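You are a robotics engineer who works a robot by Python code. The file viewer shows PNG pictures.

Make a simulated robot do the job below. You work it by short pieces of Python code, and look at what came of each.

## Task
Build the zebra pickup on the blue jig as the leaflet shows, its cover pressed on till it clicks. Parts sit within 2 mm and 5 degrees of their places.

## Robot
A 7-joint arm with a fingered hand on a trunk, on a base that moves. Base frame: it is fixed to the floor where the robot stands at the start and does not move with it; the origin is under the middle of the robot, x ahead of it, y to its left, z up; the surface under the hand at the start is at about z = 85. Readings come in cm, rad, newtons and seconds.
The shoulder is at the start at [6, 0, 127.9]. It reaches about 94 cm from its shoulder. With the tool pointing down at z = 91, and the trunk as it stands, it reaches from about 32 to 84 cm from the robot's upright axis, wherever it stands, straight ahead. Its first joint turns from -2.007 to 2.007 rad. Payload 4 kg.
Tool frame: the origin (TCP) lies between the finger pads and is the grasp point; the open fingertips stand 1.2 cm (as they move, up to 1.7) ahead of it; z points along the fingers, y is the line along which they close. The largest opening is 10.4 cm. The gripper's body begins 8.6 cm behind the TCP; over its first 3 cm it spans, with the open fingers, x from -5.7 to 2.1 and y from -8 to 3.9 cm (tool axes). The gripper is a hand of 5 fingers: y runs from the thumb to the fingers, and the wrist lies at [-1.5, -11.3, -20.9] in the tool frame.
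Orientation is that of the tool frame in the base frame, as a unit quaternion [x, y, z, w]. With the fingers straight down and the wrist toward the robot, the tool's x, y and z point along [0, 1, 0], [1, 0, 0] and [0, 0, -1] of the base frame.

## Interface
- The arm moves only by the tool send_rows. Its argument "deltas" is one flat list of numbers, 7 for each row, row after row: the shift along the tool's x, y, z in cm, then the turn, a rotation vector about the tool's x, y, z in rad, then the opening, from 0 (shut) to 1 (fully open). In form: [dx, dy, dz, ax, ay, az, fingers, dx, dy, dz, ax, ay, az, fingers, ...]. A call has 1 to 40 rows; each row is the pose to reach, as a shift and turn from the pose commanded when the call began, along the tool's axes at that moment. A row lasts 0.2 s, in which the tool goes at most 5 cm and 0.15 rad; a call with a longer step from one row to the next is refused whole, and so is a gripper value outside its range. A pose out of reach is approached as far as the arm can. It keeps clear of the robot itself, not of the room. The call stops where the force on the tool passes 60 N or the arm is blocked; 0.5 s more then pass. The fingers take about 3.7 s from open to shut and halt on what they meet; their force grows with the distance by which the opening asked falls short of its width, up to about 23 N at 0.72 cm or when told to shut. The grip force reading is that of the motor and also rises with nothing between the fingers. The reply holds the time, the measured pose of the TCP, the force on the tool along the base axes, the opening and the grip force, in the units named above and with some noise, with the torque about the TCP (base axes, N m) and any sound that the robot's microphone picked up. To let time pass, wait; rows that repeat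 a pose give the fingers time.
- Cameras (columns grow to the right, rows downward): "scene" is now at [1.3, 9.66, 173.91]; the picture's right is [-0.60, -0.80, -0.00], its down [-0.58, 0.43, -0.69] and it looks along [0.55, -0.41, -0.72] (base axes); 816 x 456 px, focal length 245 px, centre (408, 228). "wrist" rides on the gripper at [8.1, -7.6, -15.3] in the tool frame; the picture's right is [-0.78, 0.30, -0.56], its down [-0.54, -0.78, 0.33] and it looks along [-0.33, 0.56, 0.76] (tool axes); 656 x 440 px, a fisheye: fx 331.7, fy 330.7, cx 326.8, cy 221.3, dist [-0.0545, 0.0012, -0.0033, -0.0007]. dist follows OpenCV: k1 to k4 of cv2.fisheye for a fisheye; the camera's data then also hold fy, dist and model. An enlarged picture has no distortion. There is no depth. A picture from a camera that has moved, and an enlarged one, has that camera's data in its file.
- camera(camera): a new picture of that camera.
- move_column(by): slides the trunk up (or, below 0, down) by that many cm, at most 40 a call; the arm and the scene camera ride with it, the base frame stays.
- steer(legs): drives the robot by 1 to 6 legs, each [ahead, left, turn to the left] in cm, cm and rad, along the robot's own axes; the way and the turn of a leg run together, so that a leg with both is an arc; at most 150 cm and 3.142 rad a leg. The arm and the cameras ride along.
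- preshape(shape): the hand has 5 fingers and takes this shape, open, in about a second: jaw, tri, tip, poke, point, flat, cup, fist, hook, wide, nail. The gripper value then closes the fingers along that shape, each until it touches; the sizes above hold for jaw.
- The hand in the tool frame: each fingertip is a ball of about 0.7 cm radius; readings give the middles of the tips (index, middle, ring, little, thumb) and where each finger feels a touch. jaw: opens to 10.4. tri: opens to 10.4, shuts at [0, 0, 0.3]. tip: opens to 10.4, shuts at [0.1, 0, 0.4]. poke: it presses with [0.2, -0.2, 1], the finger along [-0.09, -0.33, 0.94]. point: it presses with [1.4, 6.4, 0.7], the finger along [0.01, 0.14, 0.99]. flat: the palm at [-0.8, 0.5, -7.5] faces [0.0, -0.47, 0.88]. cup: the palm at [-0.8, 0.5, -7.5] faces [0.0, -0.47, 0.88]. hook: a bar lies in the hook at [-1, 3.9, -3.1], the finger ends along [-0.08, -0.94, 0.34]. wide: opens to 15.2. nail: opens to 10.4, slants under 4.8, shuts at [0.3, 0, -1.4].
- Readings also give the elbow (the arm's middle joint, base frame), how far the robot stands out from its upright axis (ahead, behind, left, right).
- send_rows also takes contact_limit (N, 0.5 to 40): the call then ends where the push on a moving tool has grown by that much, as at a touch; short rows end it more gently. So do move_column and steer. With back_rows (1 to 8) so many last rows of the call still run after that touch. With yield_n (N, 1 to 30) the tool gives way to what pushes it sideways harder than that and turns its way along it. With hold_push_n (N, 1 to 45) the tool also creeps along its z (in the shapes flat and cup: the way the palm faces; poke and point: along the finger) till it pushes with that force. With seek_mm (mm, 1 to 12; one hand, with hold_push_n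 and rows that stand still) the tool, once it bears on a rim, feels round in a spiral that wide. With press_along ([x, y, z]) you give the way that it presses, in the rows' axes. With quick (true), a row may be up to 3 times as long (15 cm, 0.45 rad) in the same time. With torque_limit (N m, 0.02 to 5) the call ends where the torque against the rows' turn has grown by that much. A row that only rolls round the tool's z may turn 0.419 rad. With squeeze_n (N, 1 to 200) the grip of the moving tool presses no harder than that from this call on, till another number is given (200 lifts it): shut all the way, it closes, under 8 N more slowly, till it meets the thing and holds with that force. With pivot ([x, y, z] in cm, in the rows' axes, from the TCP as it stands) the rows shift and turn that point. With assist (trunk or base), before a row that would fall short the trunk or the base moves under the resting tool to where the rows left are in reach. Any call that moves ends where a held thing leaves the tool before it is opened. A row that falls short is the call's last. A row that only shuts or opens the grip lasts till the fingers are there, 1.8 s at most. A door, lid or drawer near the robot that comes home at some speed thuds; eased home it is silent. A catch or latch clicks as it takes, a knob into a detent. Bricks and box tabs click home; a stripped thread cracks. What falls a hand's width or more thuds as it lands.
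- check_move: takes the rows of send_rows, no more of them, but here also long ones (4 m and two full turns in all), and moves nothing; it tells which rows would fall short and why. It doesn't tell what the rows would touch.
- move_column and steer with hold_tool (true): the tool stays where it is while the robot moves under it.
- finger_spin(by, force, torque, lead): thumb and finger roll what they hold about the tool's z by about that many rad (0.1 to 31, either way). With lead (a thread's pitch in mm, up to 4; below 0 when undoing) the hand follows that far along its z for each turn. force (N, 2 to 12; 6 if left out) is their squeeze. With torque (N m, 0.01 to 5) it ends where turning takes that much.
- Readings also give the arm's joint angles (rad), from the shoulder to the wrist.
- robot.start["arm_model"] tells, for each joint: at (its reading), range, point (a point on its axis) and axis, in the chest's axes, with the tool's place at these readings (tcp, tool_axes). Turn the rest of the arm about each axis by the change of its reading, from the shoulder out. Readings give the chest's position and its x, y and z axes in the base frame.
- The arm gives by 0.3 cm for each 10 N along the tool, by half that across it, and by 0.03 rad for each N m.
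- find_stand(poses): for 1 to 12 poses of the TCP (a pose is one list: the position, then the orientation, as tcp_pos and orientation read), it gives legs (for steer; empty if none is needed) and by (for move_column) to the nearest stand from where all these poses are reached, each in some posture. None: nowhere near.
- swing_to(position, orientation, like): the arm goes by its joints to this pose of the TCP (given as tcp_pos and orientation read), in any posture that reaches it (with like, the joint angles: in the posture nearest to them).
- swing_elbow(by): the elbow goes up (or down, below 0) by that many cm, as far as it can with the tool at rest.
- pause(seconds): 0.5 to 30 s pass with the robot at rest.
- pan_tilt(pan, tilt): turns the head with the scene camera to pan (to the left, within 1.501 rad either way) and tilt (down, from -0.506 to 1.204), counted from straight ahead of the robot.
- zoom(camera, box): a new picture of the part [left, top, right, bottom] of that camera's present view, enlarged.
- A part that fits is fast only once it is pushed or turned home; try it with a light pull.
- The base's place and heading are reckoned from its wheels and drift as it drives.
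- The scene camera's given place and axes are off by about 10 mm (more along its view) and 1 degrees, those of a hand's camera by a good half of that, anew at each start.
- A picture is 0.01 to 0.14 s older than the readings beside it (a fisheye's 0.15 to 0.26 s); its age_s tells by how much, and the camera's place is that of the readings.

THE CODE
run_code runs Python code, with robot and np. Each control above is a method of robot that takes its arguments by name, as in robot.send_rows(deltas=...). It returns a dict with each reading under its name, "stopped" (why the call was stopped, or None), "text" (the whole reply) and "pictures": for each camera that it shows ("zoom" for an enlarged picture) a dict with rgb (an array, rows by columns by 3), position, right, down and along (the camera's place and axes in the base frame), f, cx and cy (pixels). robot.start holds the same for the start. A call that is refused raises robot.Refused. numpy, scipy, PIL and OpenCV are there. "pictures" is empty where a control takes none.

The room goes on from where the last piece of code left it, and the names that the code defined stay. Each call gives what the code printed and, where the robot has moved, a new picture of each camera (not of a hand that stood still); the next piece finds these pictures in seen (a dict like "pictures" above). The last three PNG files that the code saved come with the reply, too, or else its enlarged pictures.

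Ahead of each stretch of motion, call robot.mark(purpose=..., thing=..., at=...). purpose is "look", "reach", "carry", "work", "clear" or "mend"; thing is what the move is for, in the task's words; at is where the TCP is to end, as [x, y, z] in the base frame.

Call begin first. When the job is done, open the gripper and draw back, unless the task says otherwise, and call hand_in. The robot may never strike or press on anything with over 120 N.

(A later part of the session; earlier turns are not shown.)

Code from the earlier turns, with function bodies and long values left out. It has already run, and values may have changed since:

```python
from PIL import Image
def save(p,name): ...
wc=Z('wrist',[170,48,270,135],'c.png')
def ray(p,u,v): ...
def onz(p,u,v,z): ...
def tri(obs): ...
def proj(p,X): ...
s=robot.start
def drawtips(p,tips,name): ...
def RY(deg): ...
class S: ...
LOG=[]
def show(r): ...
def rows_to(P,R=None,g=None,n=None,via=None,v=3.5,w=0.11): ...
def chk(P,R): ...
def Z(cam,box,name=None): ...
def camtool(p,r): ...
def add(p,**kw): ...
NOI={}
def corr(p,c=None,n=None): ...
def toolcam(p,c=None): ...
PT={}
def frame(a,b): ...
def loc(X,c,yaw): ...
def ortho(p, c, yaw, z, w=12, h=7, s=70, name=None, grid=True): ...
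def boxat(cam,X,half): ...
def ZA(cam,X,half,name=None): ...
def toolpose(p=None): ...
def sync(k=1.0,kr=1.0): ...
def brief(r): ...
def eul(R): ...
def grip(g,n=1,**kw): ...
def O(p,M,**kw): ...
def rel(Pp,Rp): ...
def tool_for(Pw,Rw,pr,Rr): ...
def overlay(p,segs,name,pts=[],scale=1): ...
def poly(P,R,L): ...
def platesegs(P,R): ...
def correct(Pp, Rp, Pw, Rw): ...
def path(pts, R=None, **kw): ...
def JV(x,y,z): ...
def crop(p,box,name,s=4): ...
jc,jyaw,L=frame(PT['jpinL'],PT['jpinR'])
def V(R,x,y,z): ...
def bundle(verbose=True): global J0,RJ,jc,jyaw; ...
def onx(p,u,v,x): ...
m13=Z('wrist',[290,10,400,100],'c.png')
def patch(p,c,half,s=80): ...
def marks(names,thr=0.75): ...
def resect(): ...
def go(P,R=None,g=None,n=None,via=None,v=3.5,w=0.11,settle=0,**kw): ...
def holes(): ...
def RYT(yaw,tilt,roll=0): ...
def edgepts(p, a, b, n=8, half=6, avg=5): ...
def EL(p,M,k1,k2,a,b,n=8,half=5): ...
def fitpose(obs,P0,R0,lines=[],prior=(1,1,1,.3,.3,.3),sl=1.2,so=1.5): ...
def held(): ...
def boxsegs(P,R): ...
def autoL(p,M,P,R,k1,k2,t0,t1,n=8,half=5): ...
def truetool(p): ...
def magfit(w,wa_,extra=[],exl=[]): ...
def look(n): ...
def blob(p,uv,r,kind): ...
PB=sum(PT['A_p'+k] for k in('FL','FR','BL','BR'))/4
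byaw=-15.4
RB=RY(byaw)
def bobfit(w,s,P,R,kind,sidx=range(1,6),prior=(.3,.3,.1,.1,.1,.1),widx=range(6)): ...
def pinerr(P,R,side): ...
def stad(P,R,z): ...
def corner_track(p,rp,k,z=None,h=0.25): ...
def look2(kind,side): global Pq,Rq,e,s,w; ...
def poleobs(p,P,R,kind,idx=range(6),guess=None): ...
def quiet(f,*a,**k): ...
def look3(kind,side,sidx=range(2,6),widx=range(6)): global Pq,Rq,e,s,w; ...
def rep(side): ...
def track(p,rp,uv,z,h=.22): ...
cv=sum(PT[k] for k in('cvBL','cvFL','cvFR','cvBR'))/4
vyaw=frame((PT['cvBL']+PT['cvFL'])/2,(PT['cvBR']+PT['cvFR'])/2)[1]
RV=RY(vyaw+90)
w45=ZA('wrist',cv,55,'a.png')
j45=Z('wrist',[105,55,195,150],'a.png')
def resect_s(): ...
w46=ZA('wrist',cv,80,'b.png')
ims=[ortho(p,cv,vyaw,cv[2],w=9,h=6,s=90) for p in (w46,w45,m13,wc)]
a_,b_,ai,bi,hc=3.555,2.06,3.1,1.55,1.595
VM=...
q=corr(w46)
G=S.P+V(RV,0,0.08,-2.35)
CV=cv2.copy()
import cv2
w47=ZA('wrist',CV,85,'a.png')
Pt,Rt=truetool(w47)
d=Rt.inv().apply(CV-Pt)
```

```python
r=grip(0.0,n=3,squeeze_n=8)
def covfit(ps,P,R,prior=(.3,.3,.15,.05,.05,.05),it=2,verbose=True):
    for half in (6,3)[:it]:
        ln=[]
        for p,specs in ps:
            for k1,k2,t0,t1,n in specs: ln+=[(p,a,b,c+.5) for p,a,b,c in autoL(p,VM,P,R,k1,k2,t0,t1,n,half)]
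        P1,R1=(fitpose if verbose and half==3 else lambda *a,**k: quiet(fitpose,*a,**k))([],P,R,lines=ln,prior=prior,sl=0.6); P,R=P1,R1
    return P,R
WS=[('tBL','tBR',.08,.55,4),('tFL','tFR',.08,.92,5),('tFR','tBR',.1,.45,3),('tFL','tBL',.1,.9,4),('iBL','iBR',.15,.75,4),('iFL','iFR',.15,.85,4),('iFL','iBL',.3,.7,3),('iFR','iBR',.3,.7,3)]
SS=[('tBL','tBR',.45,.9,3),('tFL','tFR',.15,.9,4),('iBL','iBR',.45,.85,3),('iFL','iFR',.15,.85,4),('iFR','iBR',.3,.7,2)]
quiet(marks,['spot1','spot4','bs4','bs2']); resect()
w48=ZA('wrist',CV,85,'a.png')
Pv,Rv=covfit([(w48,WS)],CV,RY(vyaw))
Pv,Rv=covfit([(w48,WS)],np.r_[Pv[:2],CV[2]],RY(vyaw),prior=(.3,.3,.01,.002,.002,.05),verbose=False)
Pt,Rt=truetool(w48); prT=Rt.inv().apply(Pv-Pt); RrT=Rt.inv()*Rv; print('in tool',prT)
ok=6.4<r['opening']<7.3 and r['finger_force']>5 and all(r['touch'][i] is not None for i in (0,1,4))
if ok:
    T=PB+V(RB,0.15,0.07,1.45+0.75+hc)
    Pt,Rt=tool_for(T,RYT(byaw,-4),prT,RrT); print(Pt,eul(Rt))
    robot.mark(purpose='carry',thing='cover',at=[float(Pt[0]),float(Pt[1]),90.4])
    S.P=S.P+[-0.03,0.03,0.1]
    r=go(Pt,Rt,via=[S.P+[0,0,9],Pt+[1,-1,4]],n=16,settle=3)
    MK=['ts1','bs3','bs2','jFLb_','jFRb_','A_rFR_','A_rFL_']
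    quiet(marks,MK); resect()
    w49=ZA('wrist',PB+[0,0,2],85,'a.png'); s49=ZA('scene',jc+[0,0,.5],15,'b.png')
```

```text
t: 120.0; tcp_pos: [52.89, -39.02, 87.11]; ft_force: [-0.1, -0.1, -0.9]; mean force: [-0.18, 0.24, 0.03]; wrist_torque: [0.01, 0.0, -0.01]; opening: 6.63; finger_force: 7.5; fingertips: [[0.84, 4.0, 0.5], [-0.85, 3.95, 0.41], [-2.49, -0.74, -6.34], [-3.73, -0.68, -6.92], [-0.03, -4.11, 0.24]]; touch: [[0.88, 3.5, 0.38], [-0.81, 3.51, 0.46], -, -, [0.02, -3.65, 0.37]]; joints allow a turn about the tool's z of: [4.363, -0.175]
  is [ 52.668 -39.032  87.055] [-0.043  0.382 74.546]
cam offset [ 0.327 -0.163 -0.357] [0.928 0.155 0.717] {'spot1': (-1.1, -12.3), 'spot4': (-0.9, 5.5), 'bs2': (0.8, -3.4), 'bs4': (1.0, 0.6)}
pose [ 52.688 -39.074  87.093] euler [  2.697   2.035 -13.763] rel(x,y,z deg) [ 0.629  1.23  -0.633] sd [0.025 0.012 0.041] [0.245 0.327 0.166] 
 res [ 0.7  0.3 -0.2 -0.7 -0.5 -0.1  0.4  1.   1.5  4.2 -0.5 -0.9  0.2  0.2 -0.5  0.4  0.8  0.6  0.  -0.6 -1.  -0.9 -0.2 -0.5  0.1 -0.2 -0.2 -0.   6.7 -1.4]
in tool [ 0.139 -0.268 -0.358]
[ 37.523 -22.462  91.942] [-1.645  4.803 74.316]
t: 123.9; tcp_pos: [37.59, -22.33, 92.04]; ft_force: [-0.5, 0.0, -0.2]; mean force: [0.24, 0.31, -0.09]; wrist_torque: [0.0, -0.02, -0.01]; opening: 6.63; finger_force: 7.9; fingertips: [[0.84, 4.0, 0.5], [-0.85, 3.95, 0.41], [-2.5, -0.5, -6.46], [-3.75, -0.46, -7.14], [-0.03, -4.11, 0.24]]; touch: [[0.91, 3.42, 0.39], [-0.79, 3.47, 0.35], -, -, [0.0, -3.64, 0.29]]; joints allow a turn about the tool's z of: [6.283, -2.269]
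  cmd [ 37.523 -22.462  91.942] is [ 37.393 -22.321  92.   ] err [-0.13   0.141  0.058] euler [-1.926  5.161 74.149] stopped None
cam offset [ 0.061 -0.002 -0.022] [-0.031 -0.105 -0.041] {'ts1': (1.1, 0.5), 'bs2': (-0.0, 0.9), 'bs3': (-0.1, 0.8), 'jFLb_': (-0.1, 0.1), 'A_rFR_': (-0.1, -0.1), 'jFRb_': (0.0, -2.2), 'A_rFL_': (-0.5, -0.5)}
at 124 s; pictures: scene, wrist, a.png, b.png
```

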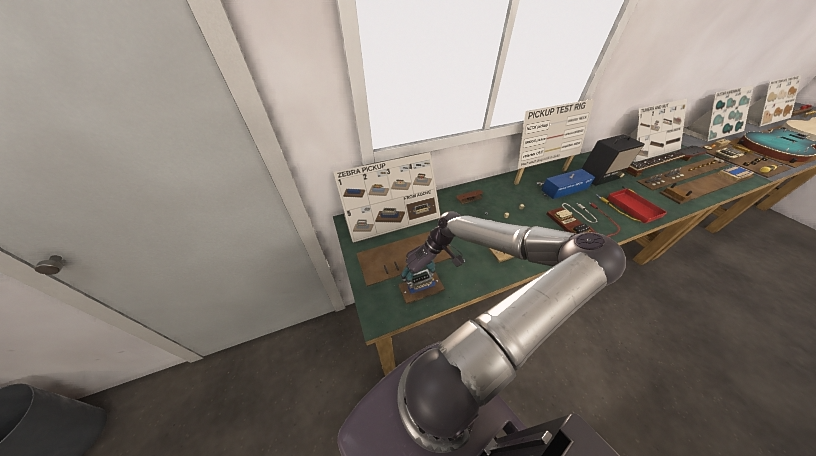

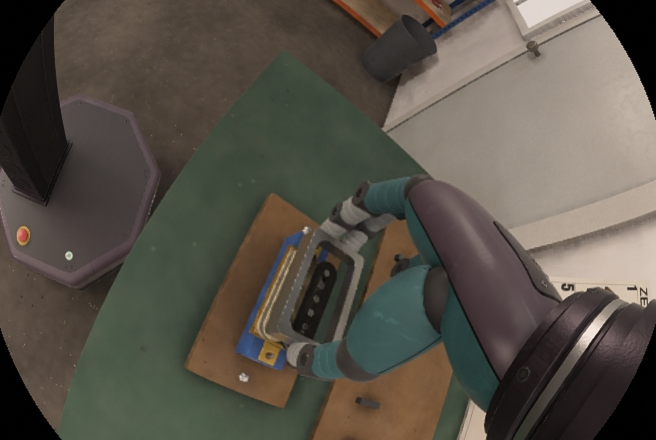

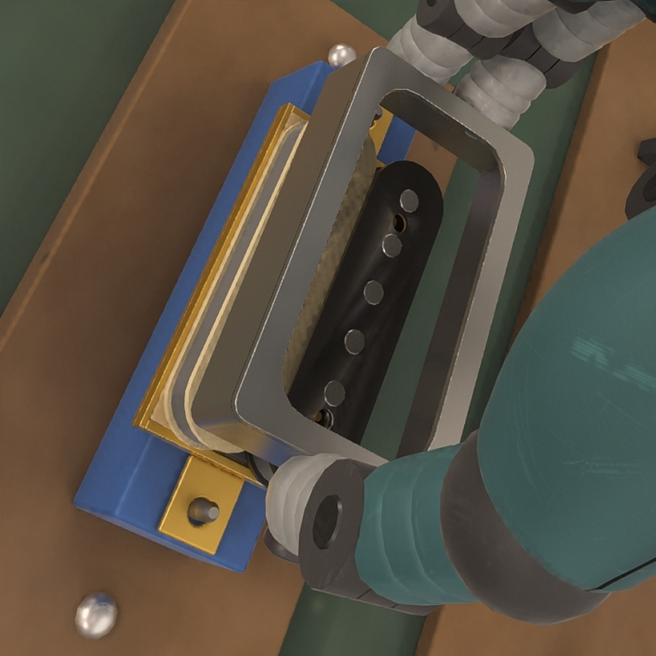

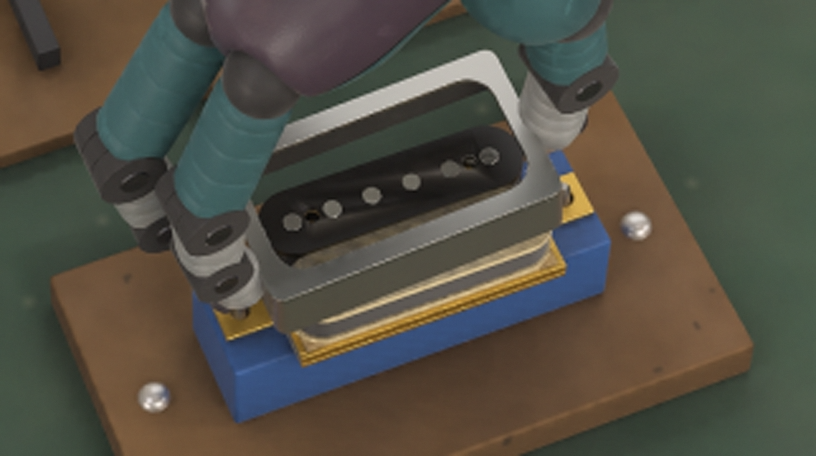

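```python
add(s49,screwL=(154,397),screwR=(636,226),bs1=(127,277),bs3=(658,369),bs2=(697,325)); resect_s()
Pt,Rt=truetool(w47); prT=Rt.inv().apply(CV-Pt)+[0,0.04,0]; RrT=Rt.inv()*RY(vyaw)
Pt,Rt=truetool(w49); P=Pt+Rt.apply(prT); R=Rt*RrT
def coverr(P,R):
    e=np.array([loc(P+R.apply([x,0,hc]),PB+V(RB,x,0,0),byaw) for x in(3.39,-3.39)]); print('  cover bottom L',e[0],'R',e[1],'rot',np.degrees((RB.inv()*R).as_rotvec())); return e
coverr(P,R)
print('check on tray'); P0_,R0_=covfit([(w47,WS)],CV,RY(vyaw),verbose=False); print(loc(P0_,CV,vyaw),np.degrees((RY(vyaw).inv()*R0_).as_rotvec()))
Pv,Rv=covfit([(w49,WS+[('bFL','bFR',.15,.9,4)]),(s49,SS+[('bFL','bFR',.2,.85,4)])],P,R); e=coverr(Pv,Rv)
def covsegs(P,R): return poly(P,R,[VM[k] for k in('tBL','tFL','tFR','tBR')])+poly(P,R,[VM[k] for k in('iBL','iFL','iFR','iBR')])+poly(P,R,[VM['bFL'],VM['bFR']])+poly(P,R,[VM['bBR'],VM['bFR']])
overlay(w49,covsegs(Pv,Rv),'a.png',scale=1.5); overlay(s49,covsegs(Pv,Rv),'b.png',scale=1.5)
```

```text
scene off [0.006 0.011 0.033] [-0.002 -0.001 -0.007] [-0.4 -0.8  0.2 -0.6  0.4  0.9 -0.3  0.6  0.  -0. ]
  cover bottom L [0.253 0.198 1.572] R [0.278 0.143 2.143] rot [-1.889 -4.842  0.389]
check on tray
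[-0.025 -0.011  0.018] [-0.301  0.14   0.048]
pose [ 37.505 -22.374  92.035] euler [ -4.698  -1.762 -15.776] rel(x,y,z deg) [-0.082 -0.074 -0.046] sd [0.009 0.004 0.015] [0.165 0.187 0.113] 
 res [-0.4 -0.7 -0.9 -1.1  0.4  0.2  0.1 -0.2 -0.1 -2.1  2.   5.3 -0.9 -0.7 -3.1  0.2 -0.3  0.1  0.1 -0.2 -1.  -1.1 -1.1 -1.4  1.2  1.3  1.3 -0.9 -0.5 -0.  -0.1
  3.2 -0.4 -0.7  0.2  0.3  0.1  2.7  2.4  1.8  1.7  1.7  1.2  1.3 -0.4  0.  -0.5 -0.2  0.1 -0.3  1.6  0.3  0.1  0.1]
  cover bottom L [0.324 0.259 1.646] R [0.347 0.197 2.202] rot [-1.745 -4.704  0.448]
at 124 s; pictures: a.png, b.png
```

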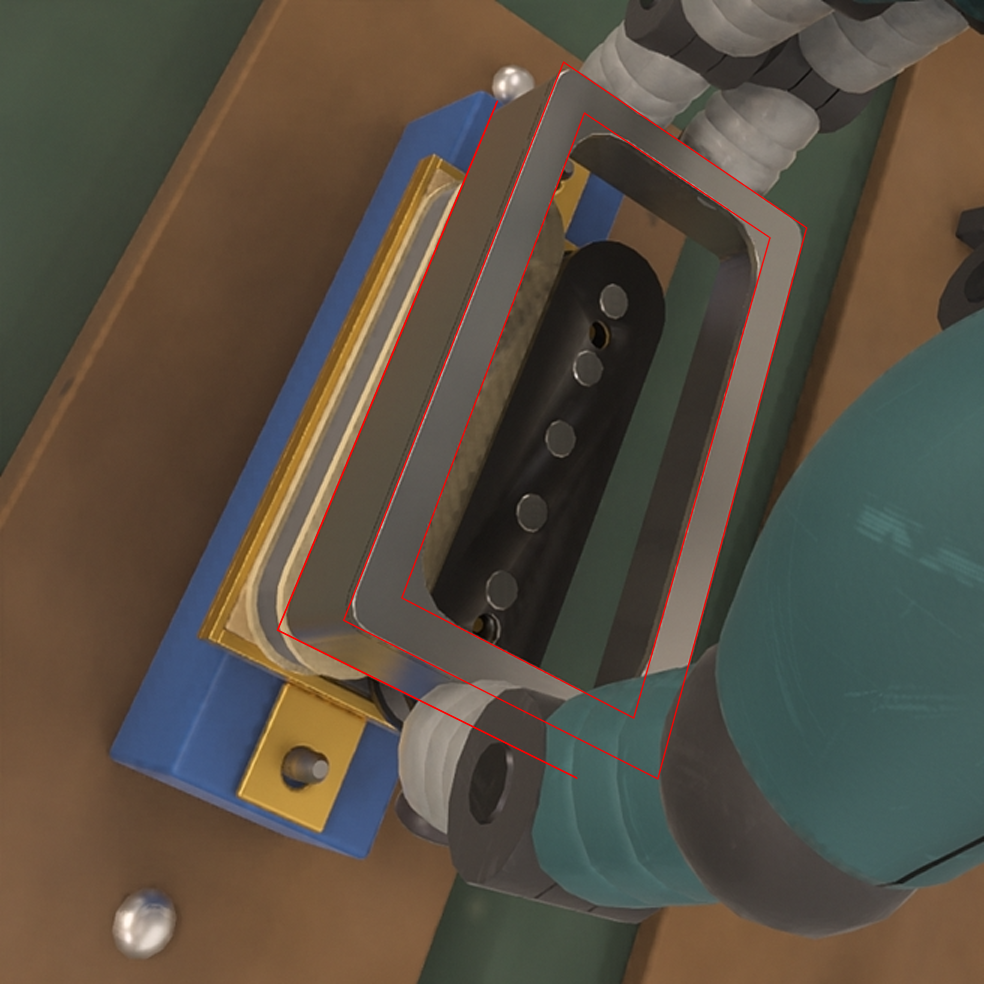

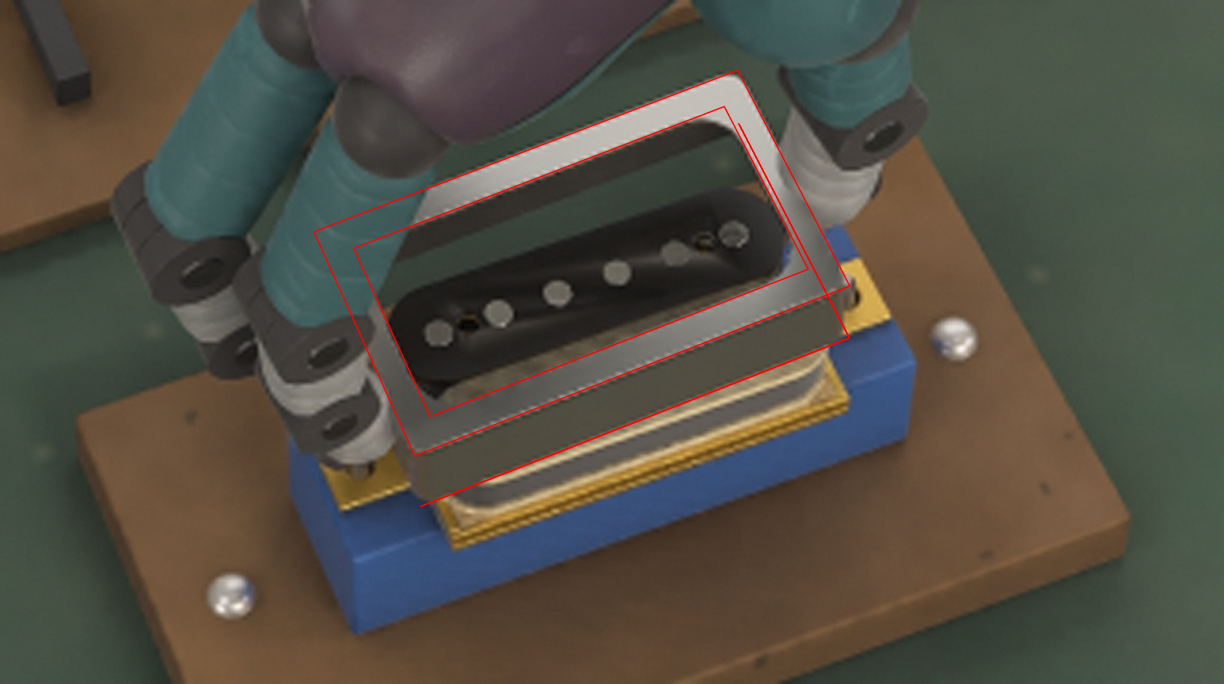

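```python
Pt,Rt=truetool(w49); prT=Rt.inv().apply(Pv-Pt); RrT=Rt.inv()*Rv
def covtarget(x,y,z,tilt,yaw=0):
    R=RYT(byaw+yaw,tilt); P=PB+V(RB,x,y,z)-R.apply([0,0,hc]); return tool_for(P,R,prT,RrT)
def step_to(Pw,Rw,wpic,gain=1.0,**kw):
    Pt,Rt=truetool(wpic); d=Pw-Pt; d[:2]*=gain
    return go(S.P+d,(Rw*Rt.inv())*S.R,**kw)
def look4(fit=True):
    global w,s,Pv,Rv,e
    quiet(marks,MK); resect()
    w=ZA('wrist',PB+[0,0,1.5],85); s=ZA('scene',jc+[0,0,.5],15); NOI[('scene',len(LOG))]=NOI[('scene',s49['stop'])]
    Pt,Rt=truetool(w); P=Pt+Rt.apply(prT); R=Rt*RrT; print('rigid',end=''); coverr(P,R)
    Pv,Rv=covfit([(w,WS+[('bFL','bFR',.15,.9,4)]),(s,SS)],P,R,verbose=False); print('fit  ',end=''); e=coverr(Pv,Rv)
    save(w,'a.png'); save(s,'b.png')
Pw,Rw=covtarget(0.12,0.07,1.76,-3.5,-0.2)
r=step_to(Pw,Rw,w49,gain=0.8,n=3,settle=3,contact_limit=2.5)
look4()
```

```text
t: 125.3; tcp_pos: [37.59, -22.51, 91.97]; ft_force: [0.3, -0.7, -0.9]; mean force: [-0.4, 0.3, -0.29]; wrist_torque: [0.03, 0.01, -0.02]; opening: 6.63; finger_force: 7.8; fingertips: [[0.84, 4.0, 0.5], [-0.85, 3.95, 0.41], [-2.5, -0.5, -6.46], [-3.75, -0.46, -7.14], [-0.03, -4.11, 0.24]]; touch: [[0.87, 3.48, 0.44], [-0.84, 3.55, 0.39], -, -, [0.04, -3.61, 0.31]]; joints allow a turn about the tool's z of: [6.283, -2.269]
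  cmd [ 37.385 -22.63   91.783] is [ 37.397 -22.611  91.929] err [0.012 0.019 0.146] euler [-0.187  3.731 74.36 ] stopped None
cam offset [0.013 0.031 0.009] [ 0.024 -0.087  0.034] {'ts1': (1.1, 0.2), 'bs2': (-0.1, 0.8), 'bs3': (-0.1, 1.2), 'jFLb_': (0.0, 0.0), 'A_rFR_': (-0.1, -0.1), 'jFRb_': (0.3, -2.4), 'A_rFL_': (-0.9, -0.5)}
rigid  cover bottom L [0.137 0.202 1.689] R [0.147 0.174 2.069] rot [ 0.01  -3.219  0.244]
fit    cover bottom L [0.131 0.195 1.697] R [0.141 0.17  2.073] rot [-0.004 -3.178  0.209]
at 125 s; pictures: scene, wrist, a.png, b.png
```

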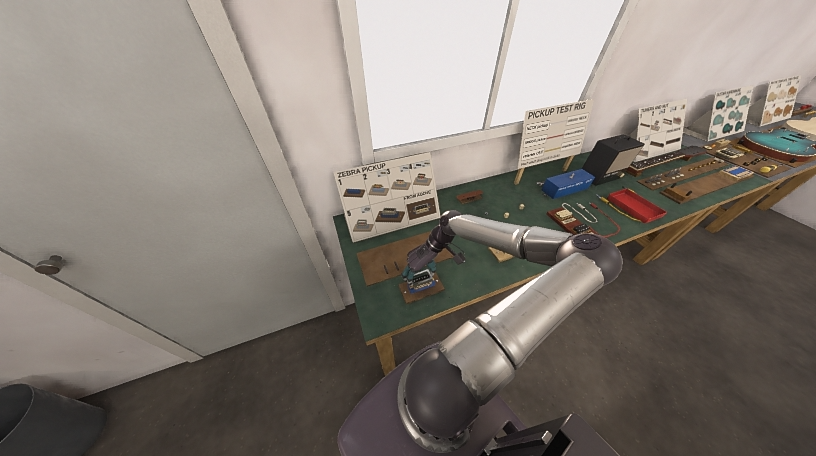

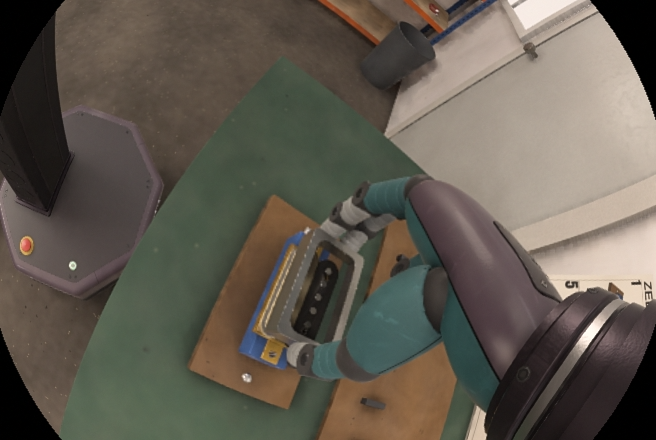

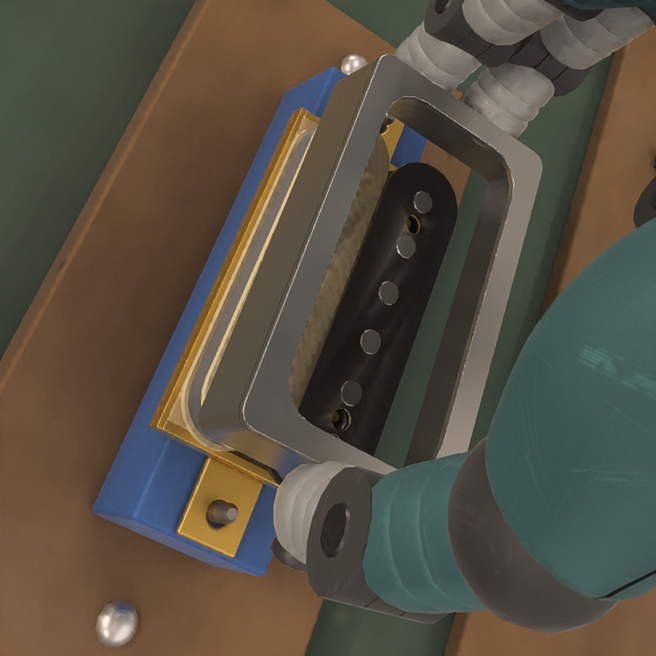

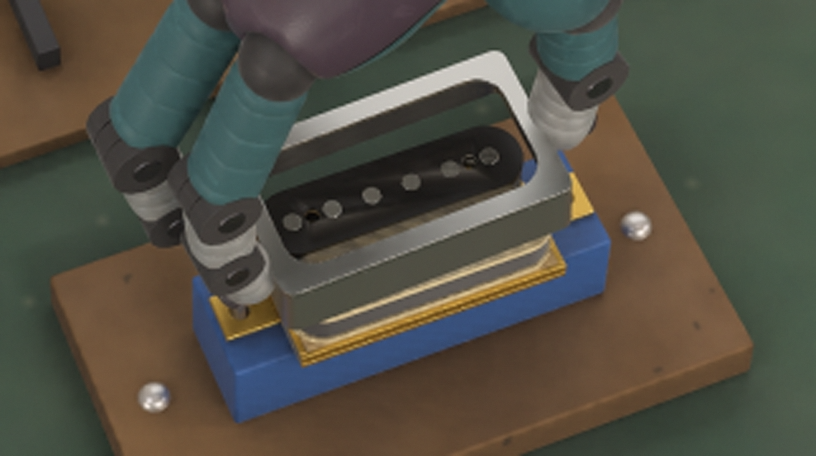

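```python
r=go(S.P+V(RB,-0.05,-0.13,-0.42),via=[S.P+V(RB,0,-0.15,0)],n=5,settle=3,contact_limit=2)
look4()
```

```text
t: 127.1; tcp_pos: [37.19, -22.51, 91.63]; ft_force: [-0.6, -0.6, -0.5]; mean force: [0.01, -0.01, -0.39]; wrist_torque: [0.0, 0.0, 0.0]; opening: 6.63; finger_force: 8.1; fingertips: [[0.84, 4.0, 0.5], [-0.85, 3.95, 0.41], [-2.5, -0.5, -6.46], [-3.75, -0.46, -7.14], [-0.03, -4.11, 0.24]]; touch: [[0.89, 3.52, 0.45], [-0.78, 3.53, 0.42], -, -, [-0.01, -3.63, 0.32]]; joints allow a turn about the tool's z of: [6.283, -2.269]
  cmd [ 37.246 -22.644  91.363] is [ 37.263 -22.462  91.605] err [0.017 0.181 0.243] euler [-0.223  3.72  74.406] stopped None
cam offset [-0.002 -0.053 -0.075] [-0.038  0.002 -0.069] {'ts1': (1.0, 0.2), 'bs2': (0.2, 0.3), 'bs3': (-0.5, 1.8), 'jFLb_': (-0.5, 0.1), 'A_rFR_': (-0.2, -0.3), 'jFRb_': (0.1, -2.9)}
rigid  cover bottom L [0.117 0.036 1.256] R [0.128 0.001 1.645] rot [ 0.046 -3.291  0.298]
fit    cover bottom L [0.115 0.035 1.26 ] R [ 0.127 -0.027  1.666] rot [ 0.159 -3.432  0.523]
at 127 s; pictures: scene, wrist, a.png, b.png
```

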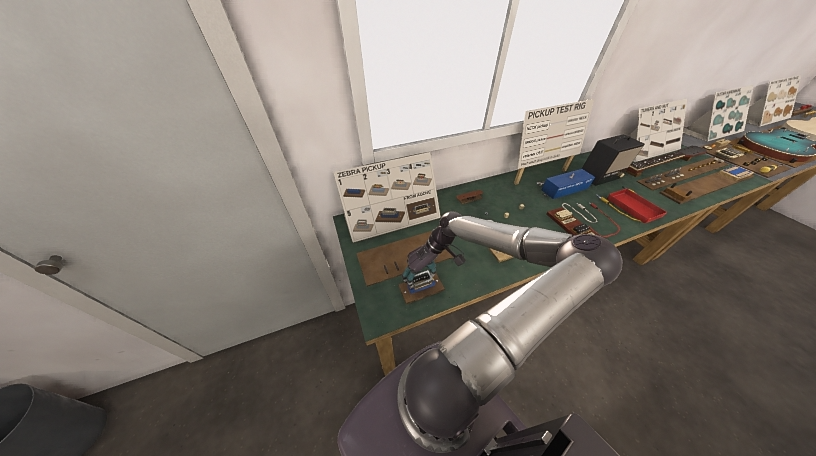

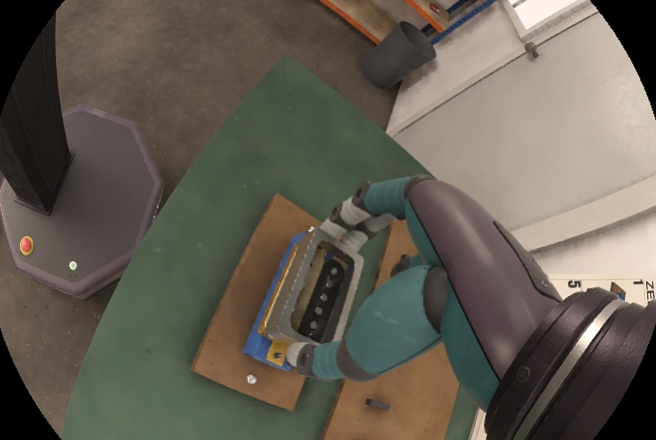

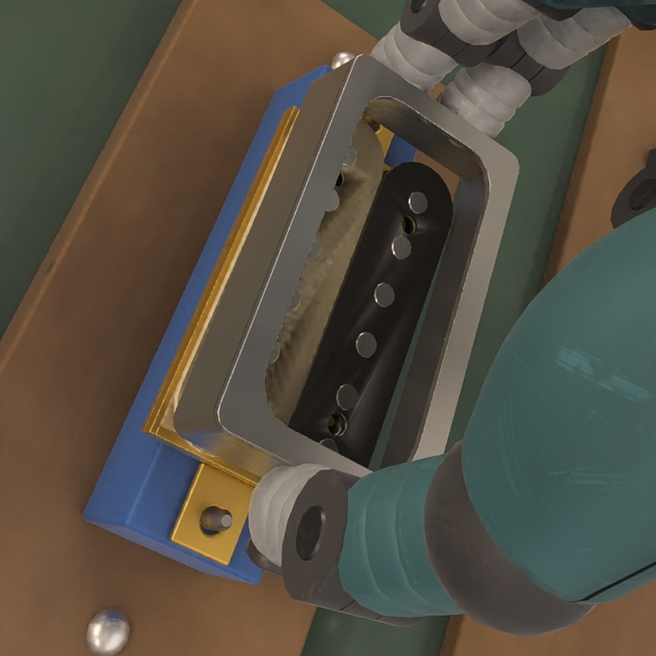

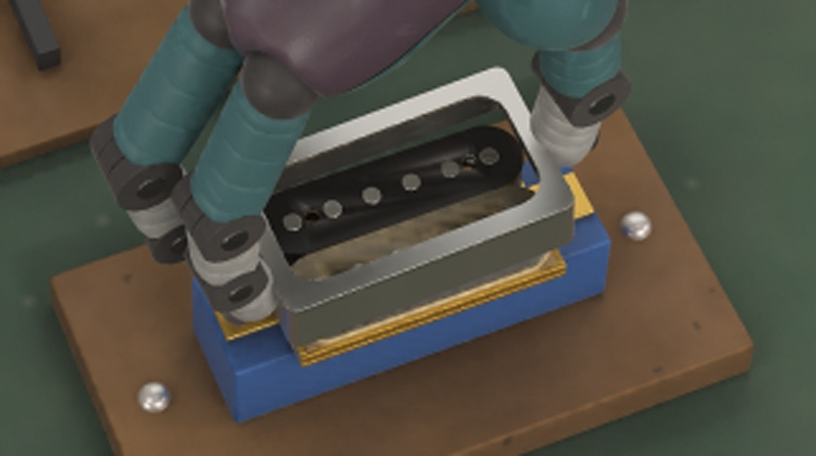

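```python
look4()
```

```text
cam offset [-0.006 -0.056 -0.078] [-0.027 -0.01  -0.067] {'ts1': (0.8, 0.1), 'bs2': (-0.1, 0.6), 'bs3': (0.1, 0.9), 'jFLb_': (-0.3, -0.5), 'A_rFR_': (-0.2, -0.3), 'jFRb_': (-0.0, -2.6)}
rigid  cover bottom L [0.118 0.036 1.257] R [0.129 0.001 1.644] rot [ 0.037 -3.278  0.296]
fit    cover bottom L [0.115 0.033 1.261] R [ 0.128 -0.028  1.666] rot [ 0.156 -3.425  0.519]
at 127 s; pictures: a.png, b.png
```

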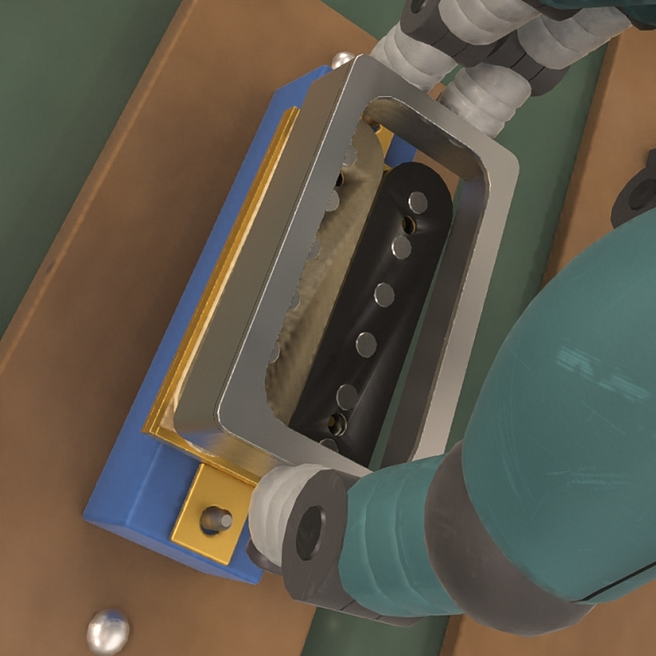

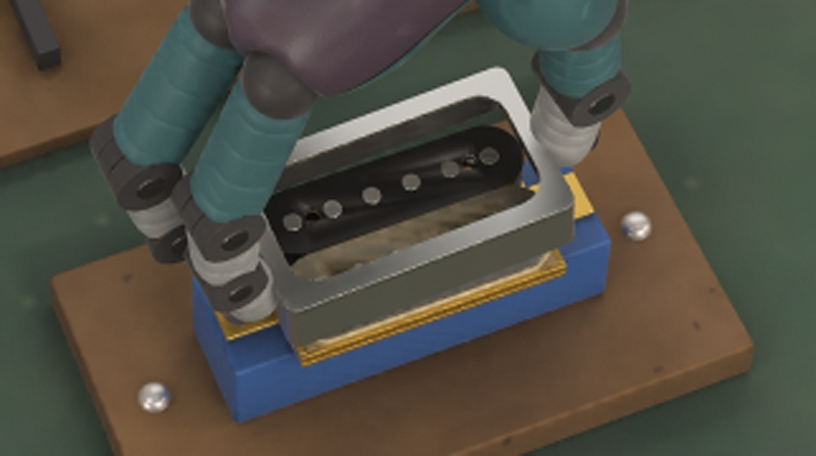

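```python
Pw,Rw=covtarget(-0.01,0.035,1.38,-2.7,0.0)
robot.mark(purpose='carry',thing='cover',at=[float(v) for v in Pw])
r=step_to(Pw,Rw,w,gain=0.85,contact_limit=2.5,settle=3,n=2)
look4()
```

```text
t: 128.3; tcp_pos: [37.26, -22.84, 91.37]; ft_force: [0.1, 0.7, -1.1]; mean force: [0.13, 0.45, -0.6]; wrist_torque: [0.02, -0.01, 0.02]; opening: 6.63; finger_force: 8.1; fingertips: [[0.84, 4.0, 0.5], [-0.85, 3.95, 0.41], [-2.5, -0.5, -6.46], [-3.75, -0.46, -7.14], [-0.03, -4.11, 0.24]]; touch: [[0.87, 3.48, 0.32], [-0.78, 3.45, 0.37], -, -, [0.03, -3.57, 0.26]]; joints allow a turn about the tool's z of: [6.283, -2.269]
  cmd [ 37.225 -22.769  91.293] is [ 37.22  -22.868  91.479] err [-0.005 -0.098  0.186] euler [-0.211  3.165 74.686] stopped None
cam offset [ 0.009  0.017 -0.077] [-0.065 -0.014  0.069] {'ts1': (0.5, 0.8), 'bs2': (0.3, 0.9), 'bs3': (0.4, 1.0), 'jFLb_': (-0.2, -0.9), 'A_rFR_': (-0.2, -0.6), 'jFRb_': (-0.9, -1.5)}
rigid  cover bottom L [-0.184  0.061  1.159] R [-0.176  0.075  1.486] rot [ 0.022 -2.759 -0.119]
fit    cover bottom L [-0.18   0.064  1.154] R [-0.171  0.065  1.49 ] rot [-0.033 -2.842 -0.002]
at 128 s; pictures: scene, wrist, a.png, b.png
```

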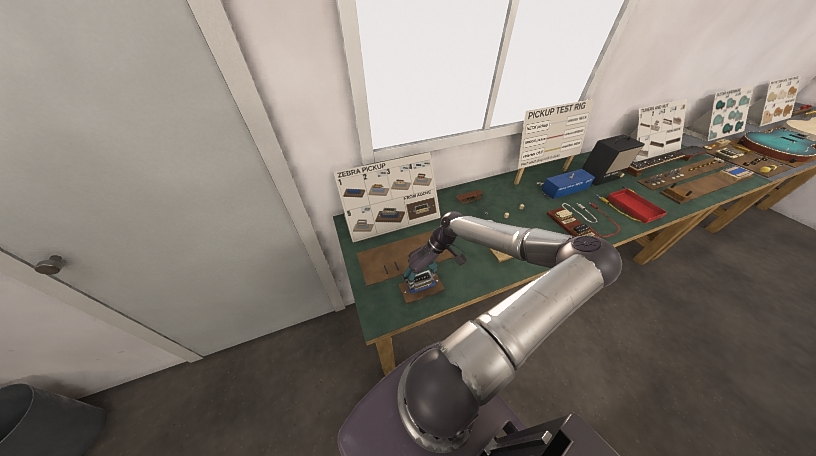

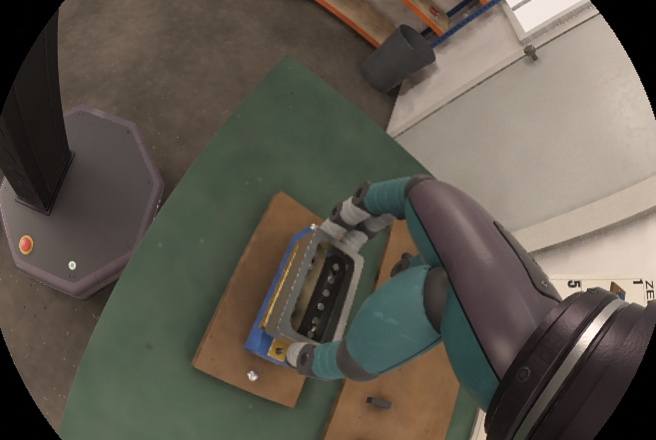

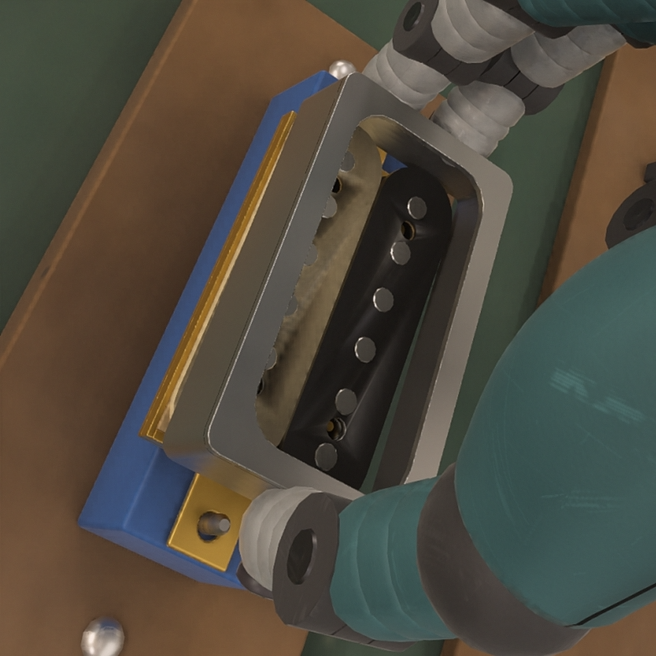

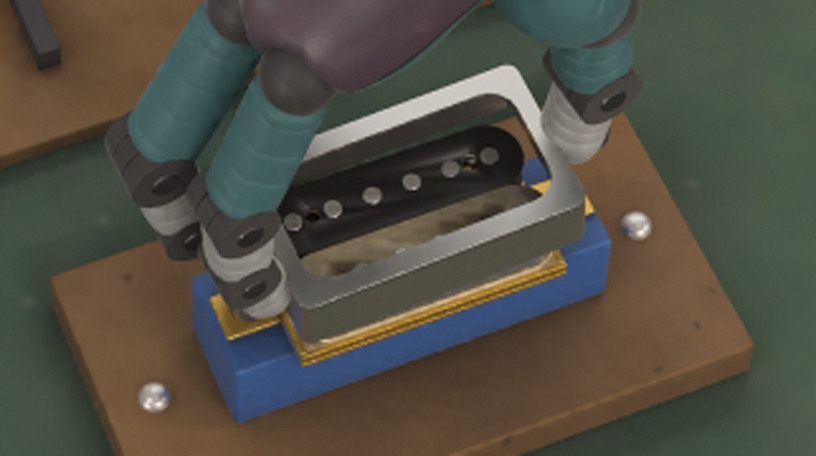

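```python
Pw,Rw=covtarget(-0.01,0.03,0.72,-0.7,0.0)
r=step_to(Pw,Rw,w,gain=0.45,contact_limit=2.5,settle=3,n=4)
look4()
```

```text
t: 129.9; tcp_pos: [37.36, -22.65, 90.87]; ft_force: [-0.7, -1.2, -1.7]; mean force: [0.05, -0.3, -0.36]; wrist_torque: [-0.01, -0.02, -0.01]; opening: 6.63; finger_force: 7.6; fingertips: [[0.84, 4.0, 0.5], [-0.85, 3.95, 0.41], [-2.5, -0.5, -6.46], [-3.75, -0.46, -7.14], [-0.03, -4.11, 0.24]]; touch: [[0.81, 3.56, 0.35], [-0.78, 3.5, 0.44], -, -, [0.0, -3.53, 0.32]]; joints allow a turn about the tool's z of: [6.283, -2.094]
  cmd [ 37.222 -22.715  90.694] is [ 37.115 -22.751  90.868] err [-0.107 -0.035  0.174] euler [-0.246  1.511 74.716] stopped None
cam offset [ 0.084  0.036 -0.085] [ 0.025 -0.067 -0.013] {'ts1': (0.8, 0.7), 'bs2': (0.4, -0.0), 'bs3': (-0.2, 1.7), 'jFLb_': (-0.3, -0.8), 'jFRb_': (-0.5, -1.6)}
rigid  cover bottom L [0.007 0.018 0.657] R [0.008 0.026 0.776] rot [-0.036 -1.004 -0.069]
fit    cover bottom L [0.007 0.007 0.669] R [0.008 0.011 0.792] rot [ 0.106 -1.034 -0.028]
at 130 s; pictures: scene, wrist, a.png, b.png
```

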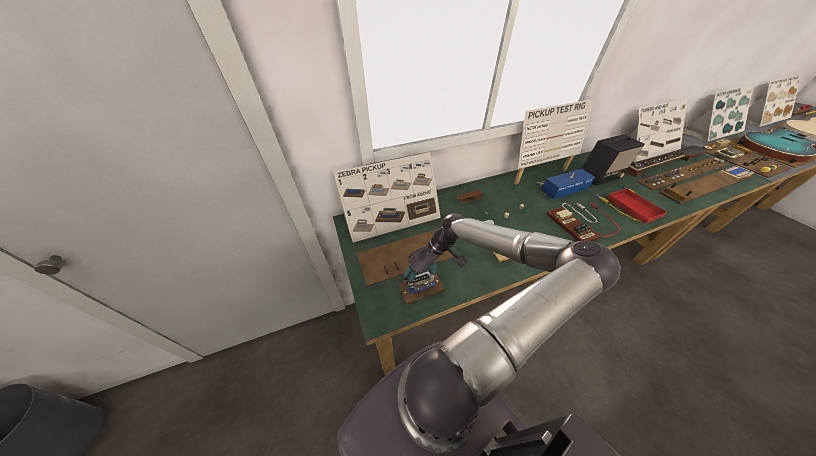

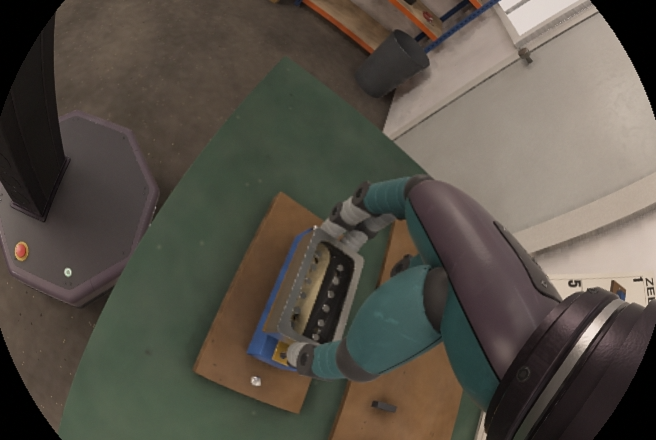

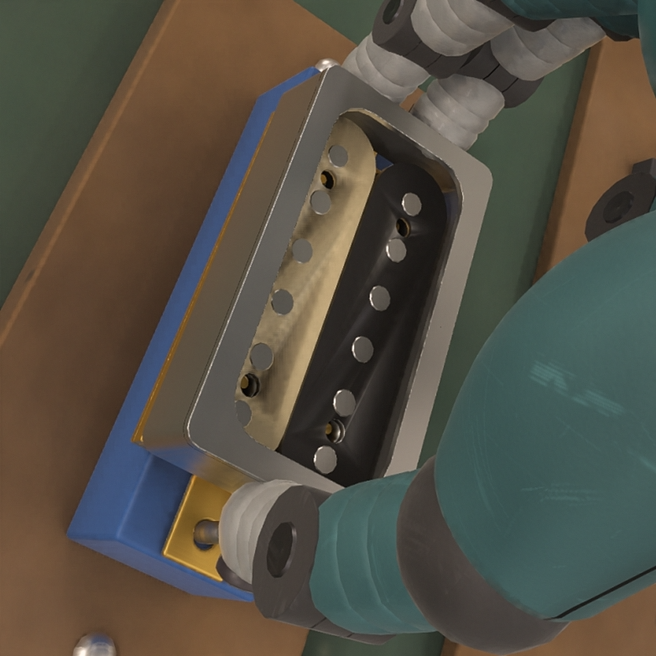

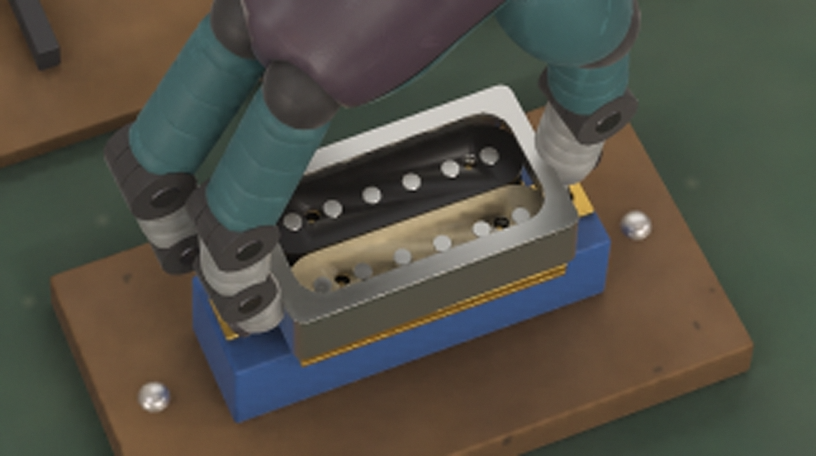

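```python
Pw,Rw=covtarget(0.0,0.015,0.03,0.1,0.0)
r=step_to(Pw,Rw,w,gain=0.5,contact_limit=3,settle=3,n=5)
print(r['text'][-400:])
look4()
```

```text
t: 131.8; tcp_pos: [37.24, -22.61, 90.27]; ft_force: [-0.4, 1.1, -0.2]; mean force: [0.1, -0.93, 2.59]; wrist_torque: [0.02, 0.0, 0.02]; opening: 6.62; finger_force: 8.0; fingertips: [[0.84, 4.0, 0.5], [-0.88, 4.02, 0.41], [-2.58, -0.4, -6.53], [-3.75, -0.46, -7.14], [-0.03, -4.11, 0.24]]; touch: [[0.84, 3.5, 0.41], [-0.86, 3.45, 0.36], -, -, [0.04, -3.72, 0.24]]; joints allow a turn about the tool's z of: [6.283, -2.094]; stopped in row 7: the force on the tool changed by as much as was asked; the commanded pose now lies on the row's line, as far along as the tool got
  cmd [ 37.214 -22.733  90.008] is [ 37.175 -22.608  90.199] err [-0.039  0.125  0.191] euler [-0.004  0.313 74.744] stopped stopped in row 7: the force on the tool changed by as much as was asked; the commanded pose now lies on the row's line, as far along as the tool got
(down, up): [-78.1, 20.9]
robot x, y, heading: [-0.05, -0.17, 0.002]
stands out: [43.8, 27.6, 27.6, 40.4]
chest position: [-0.04, -0.11, 120.0]
chest axes: [[1.0, 0.0, -0.0006], [0.0, 1.0, 0.001], [0.0006, -0.001, 1.0]]
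head pan, tilt: [-0.639, 0.808]
stopped in row 7: the force on the tool changed by as much as was asked; the commanded pose now lies on the row's line, as far along as the tool got
cam offset [-0.025 -0.046  0.006] [0.02  0.001 0.011] {'ts1': (0.6, 0.2), 'bs2': (0.6, 0.3), 'bs3': (-0.3, 1.3), 'jFLb_': (-0.1, -0.5), 'jFRb_': (-0.7, -1.6)}
rigid  cover bottom L [ 0.082 -0.078  0.135] R [ 0.082 -0.064  0.115] rot [ 0.272  0.171 -0.12 ]
fit    cover bottom L [ 0.103 -0.001  0.101] R [0.104 0.022 0.006] rot [-0.73   0.802 -0.189]
at 132 s; pictures: scene, wrist, a.png, b.png
```

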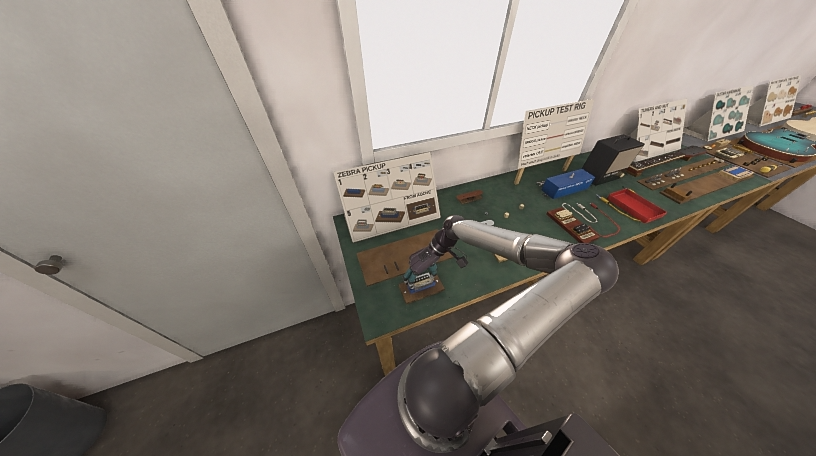

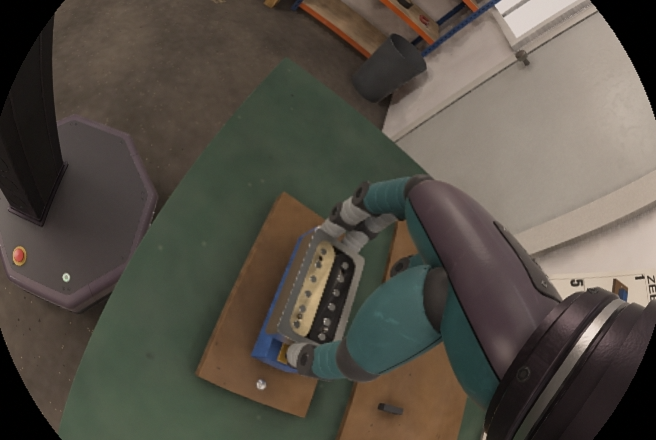

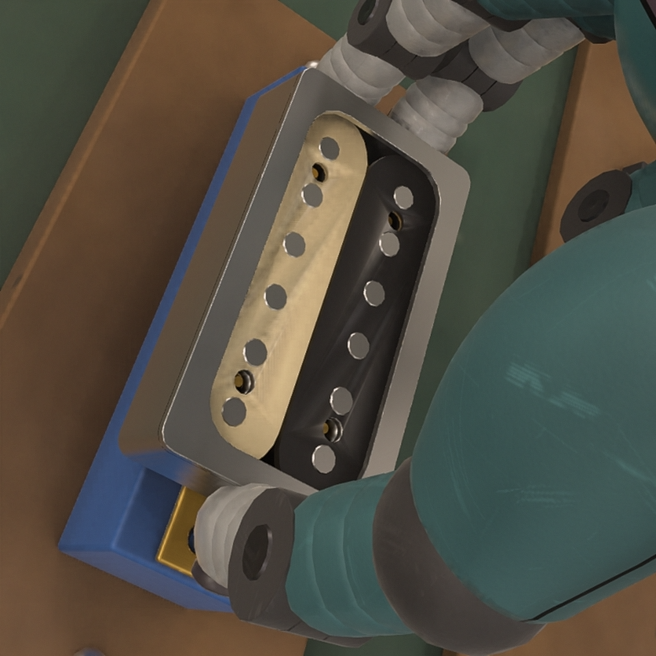

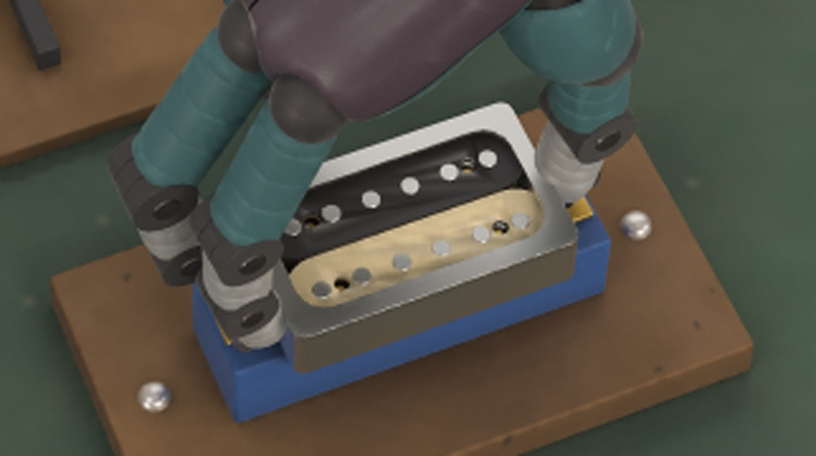

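```python
print(r['text'])
z1=Z('scene',[335,150,445,245],'c.png')
z2=Z('scene',[372,190,440,235],'d.png')
z3=Z('scene',[340,198,385,242],'e.png')
```

```text
t: 131.8
tcp_pos: [37.24, -22.61, 90.27]
orientation: [0.133, 0.991, -0.002, 0.001]
ft_force: [-0.4, 1.1, -0.2]
mean force: [0.1, -0.93, 2.59]
wrist_torque: [0.02, 0.0, 0.02]
opening: 6.62
finger_force: 8.0
shape: tri
fingertips: [[0.84, 4.0, 0.5], [-0.88, 4.02, 0.41], [-2.58, -0.4, -6.53], [-3.75, -0.46, -7.14], [-0.03, -4.11, 0.24]]
touch: [[0.84, 3.5, 0.41], [-0.86, 3.45, 0.36], -, -, [0.04, -3.72, 0.24]]
joint angles: [1.641, 1.419, 1.173, 1.716, -0.757, 1.072, -1.607]
elbow: [3.7, -34.5, 125.44]
joints allow a turn about the tool's z of: [6.283, -2.094]
trunk travel left (down, up): [-78.1, 20.9]
robot x, y, heading: [-0.05, -0.17, 0.002]
stands out: [43.8, 27.6, 27.6, 40.4]
chest position: [-0.04, -0.11, 120.0]
chest axes: [[1.0, 0.0, -0.0006], [0.0, 1.0, 0.001], [0.0006, -0.001, 1.0]]
head pan, tilt: [-0.639, 0.808]
stopped in row 7: the force on the tool changed by as much as was asked; the commanded pose now lies on the row's line, as far along as the tool got
at 132 s; pictures: c.png, d.png, e.png
```

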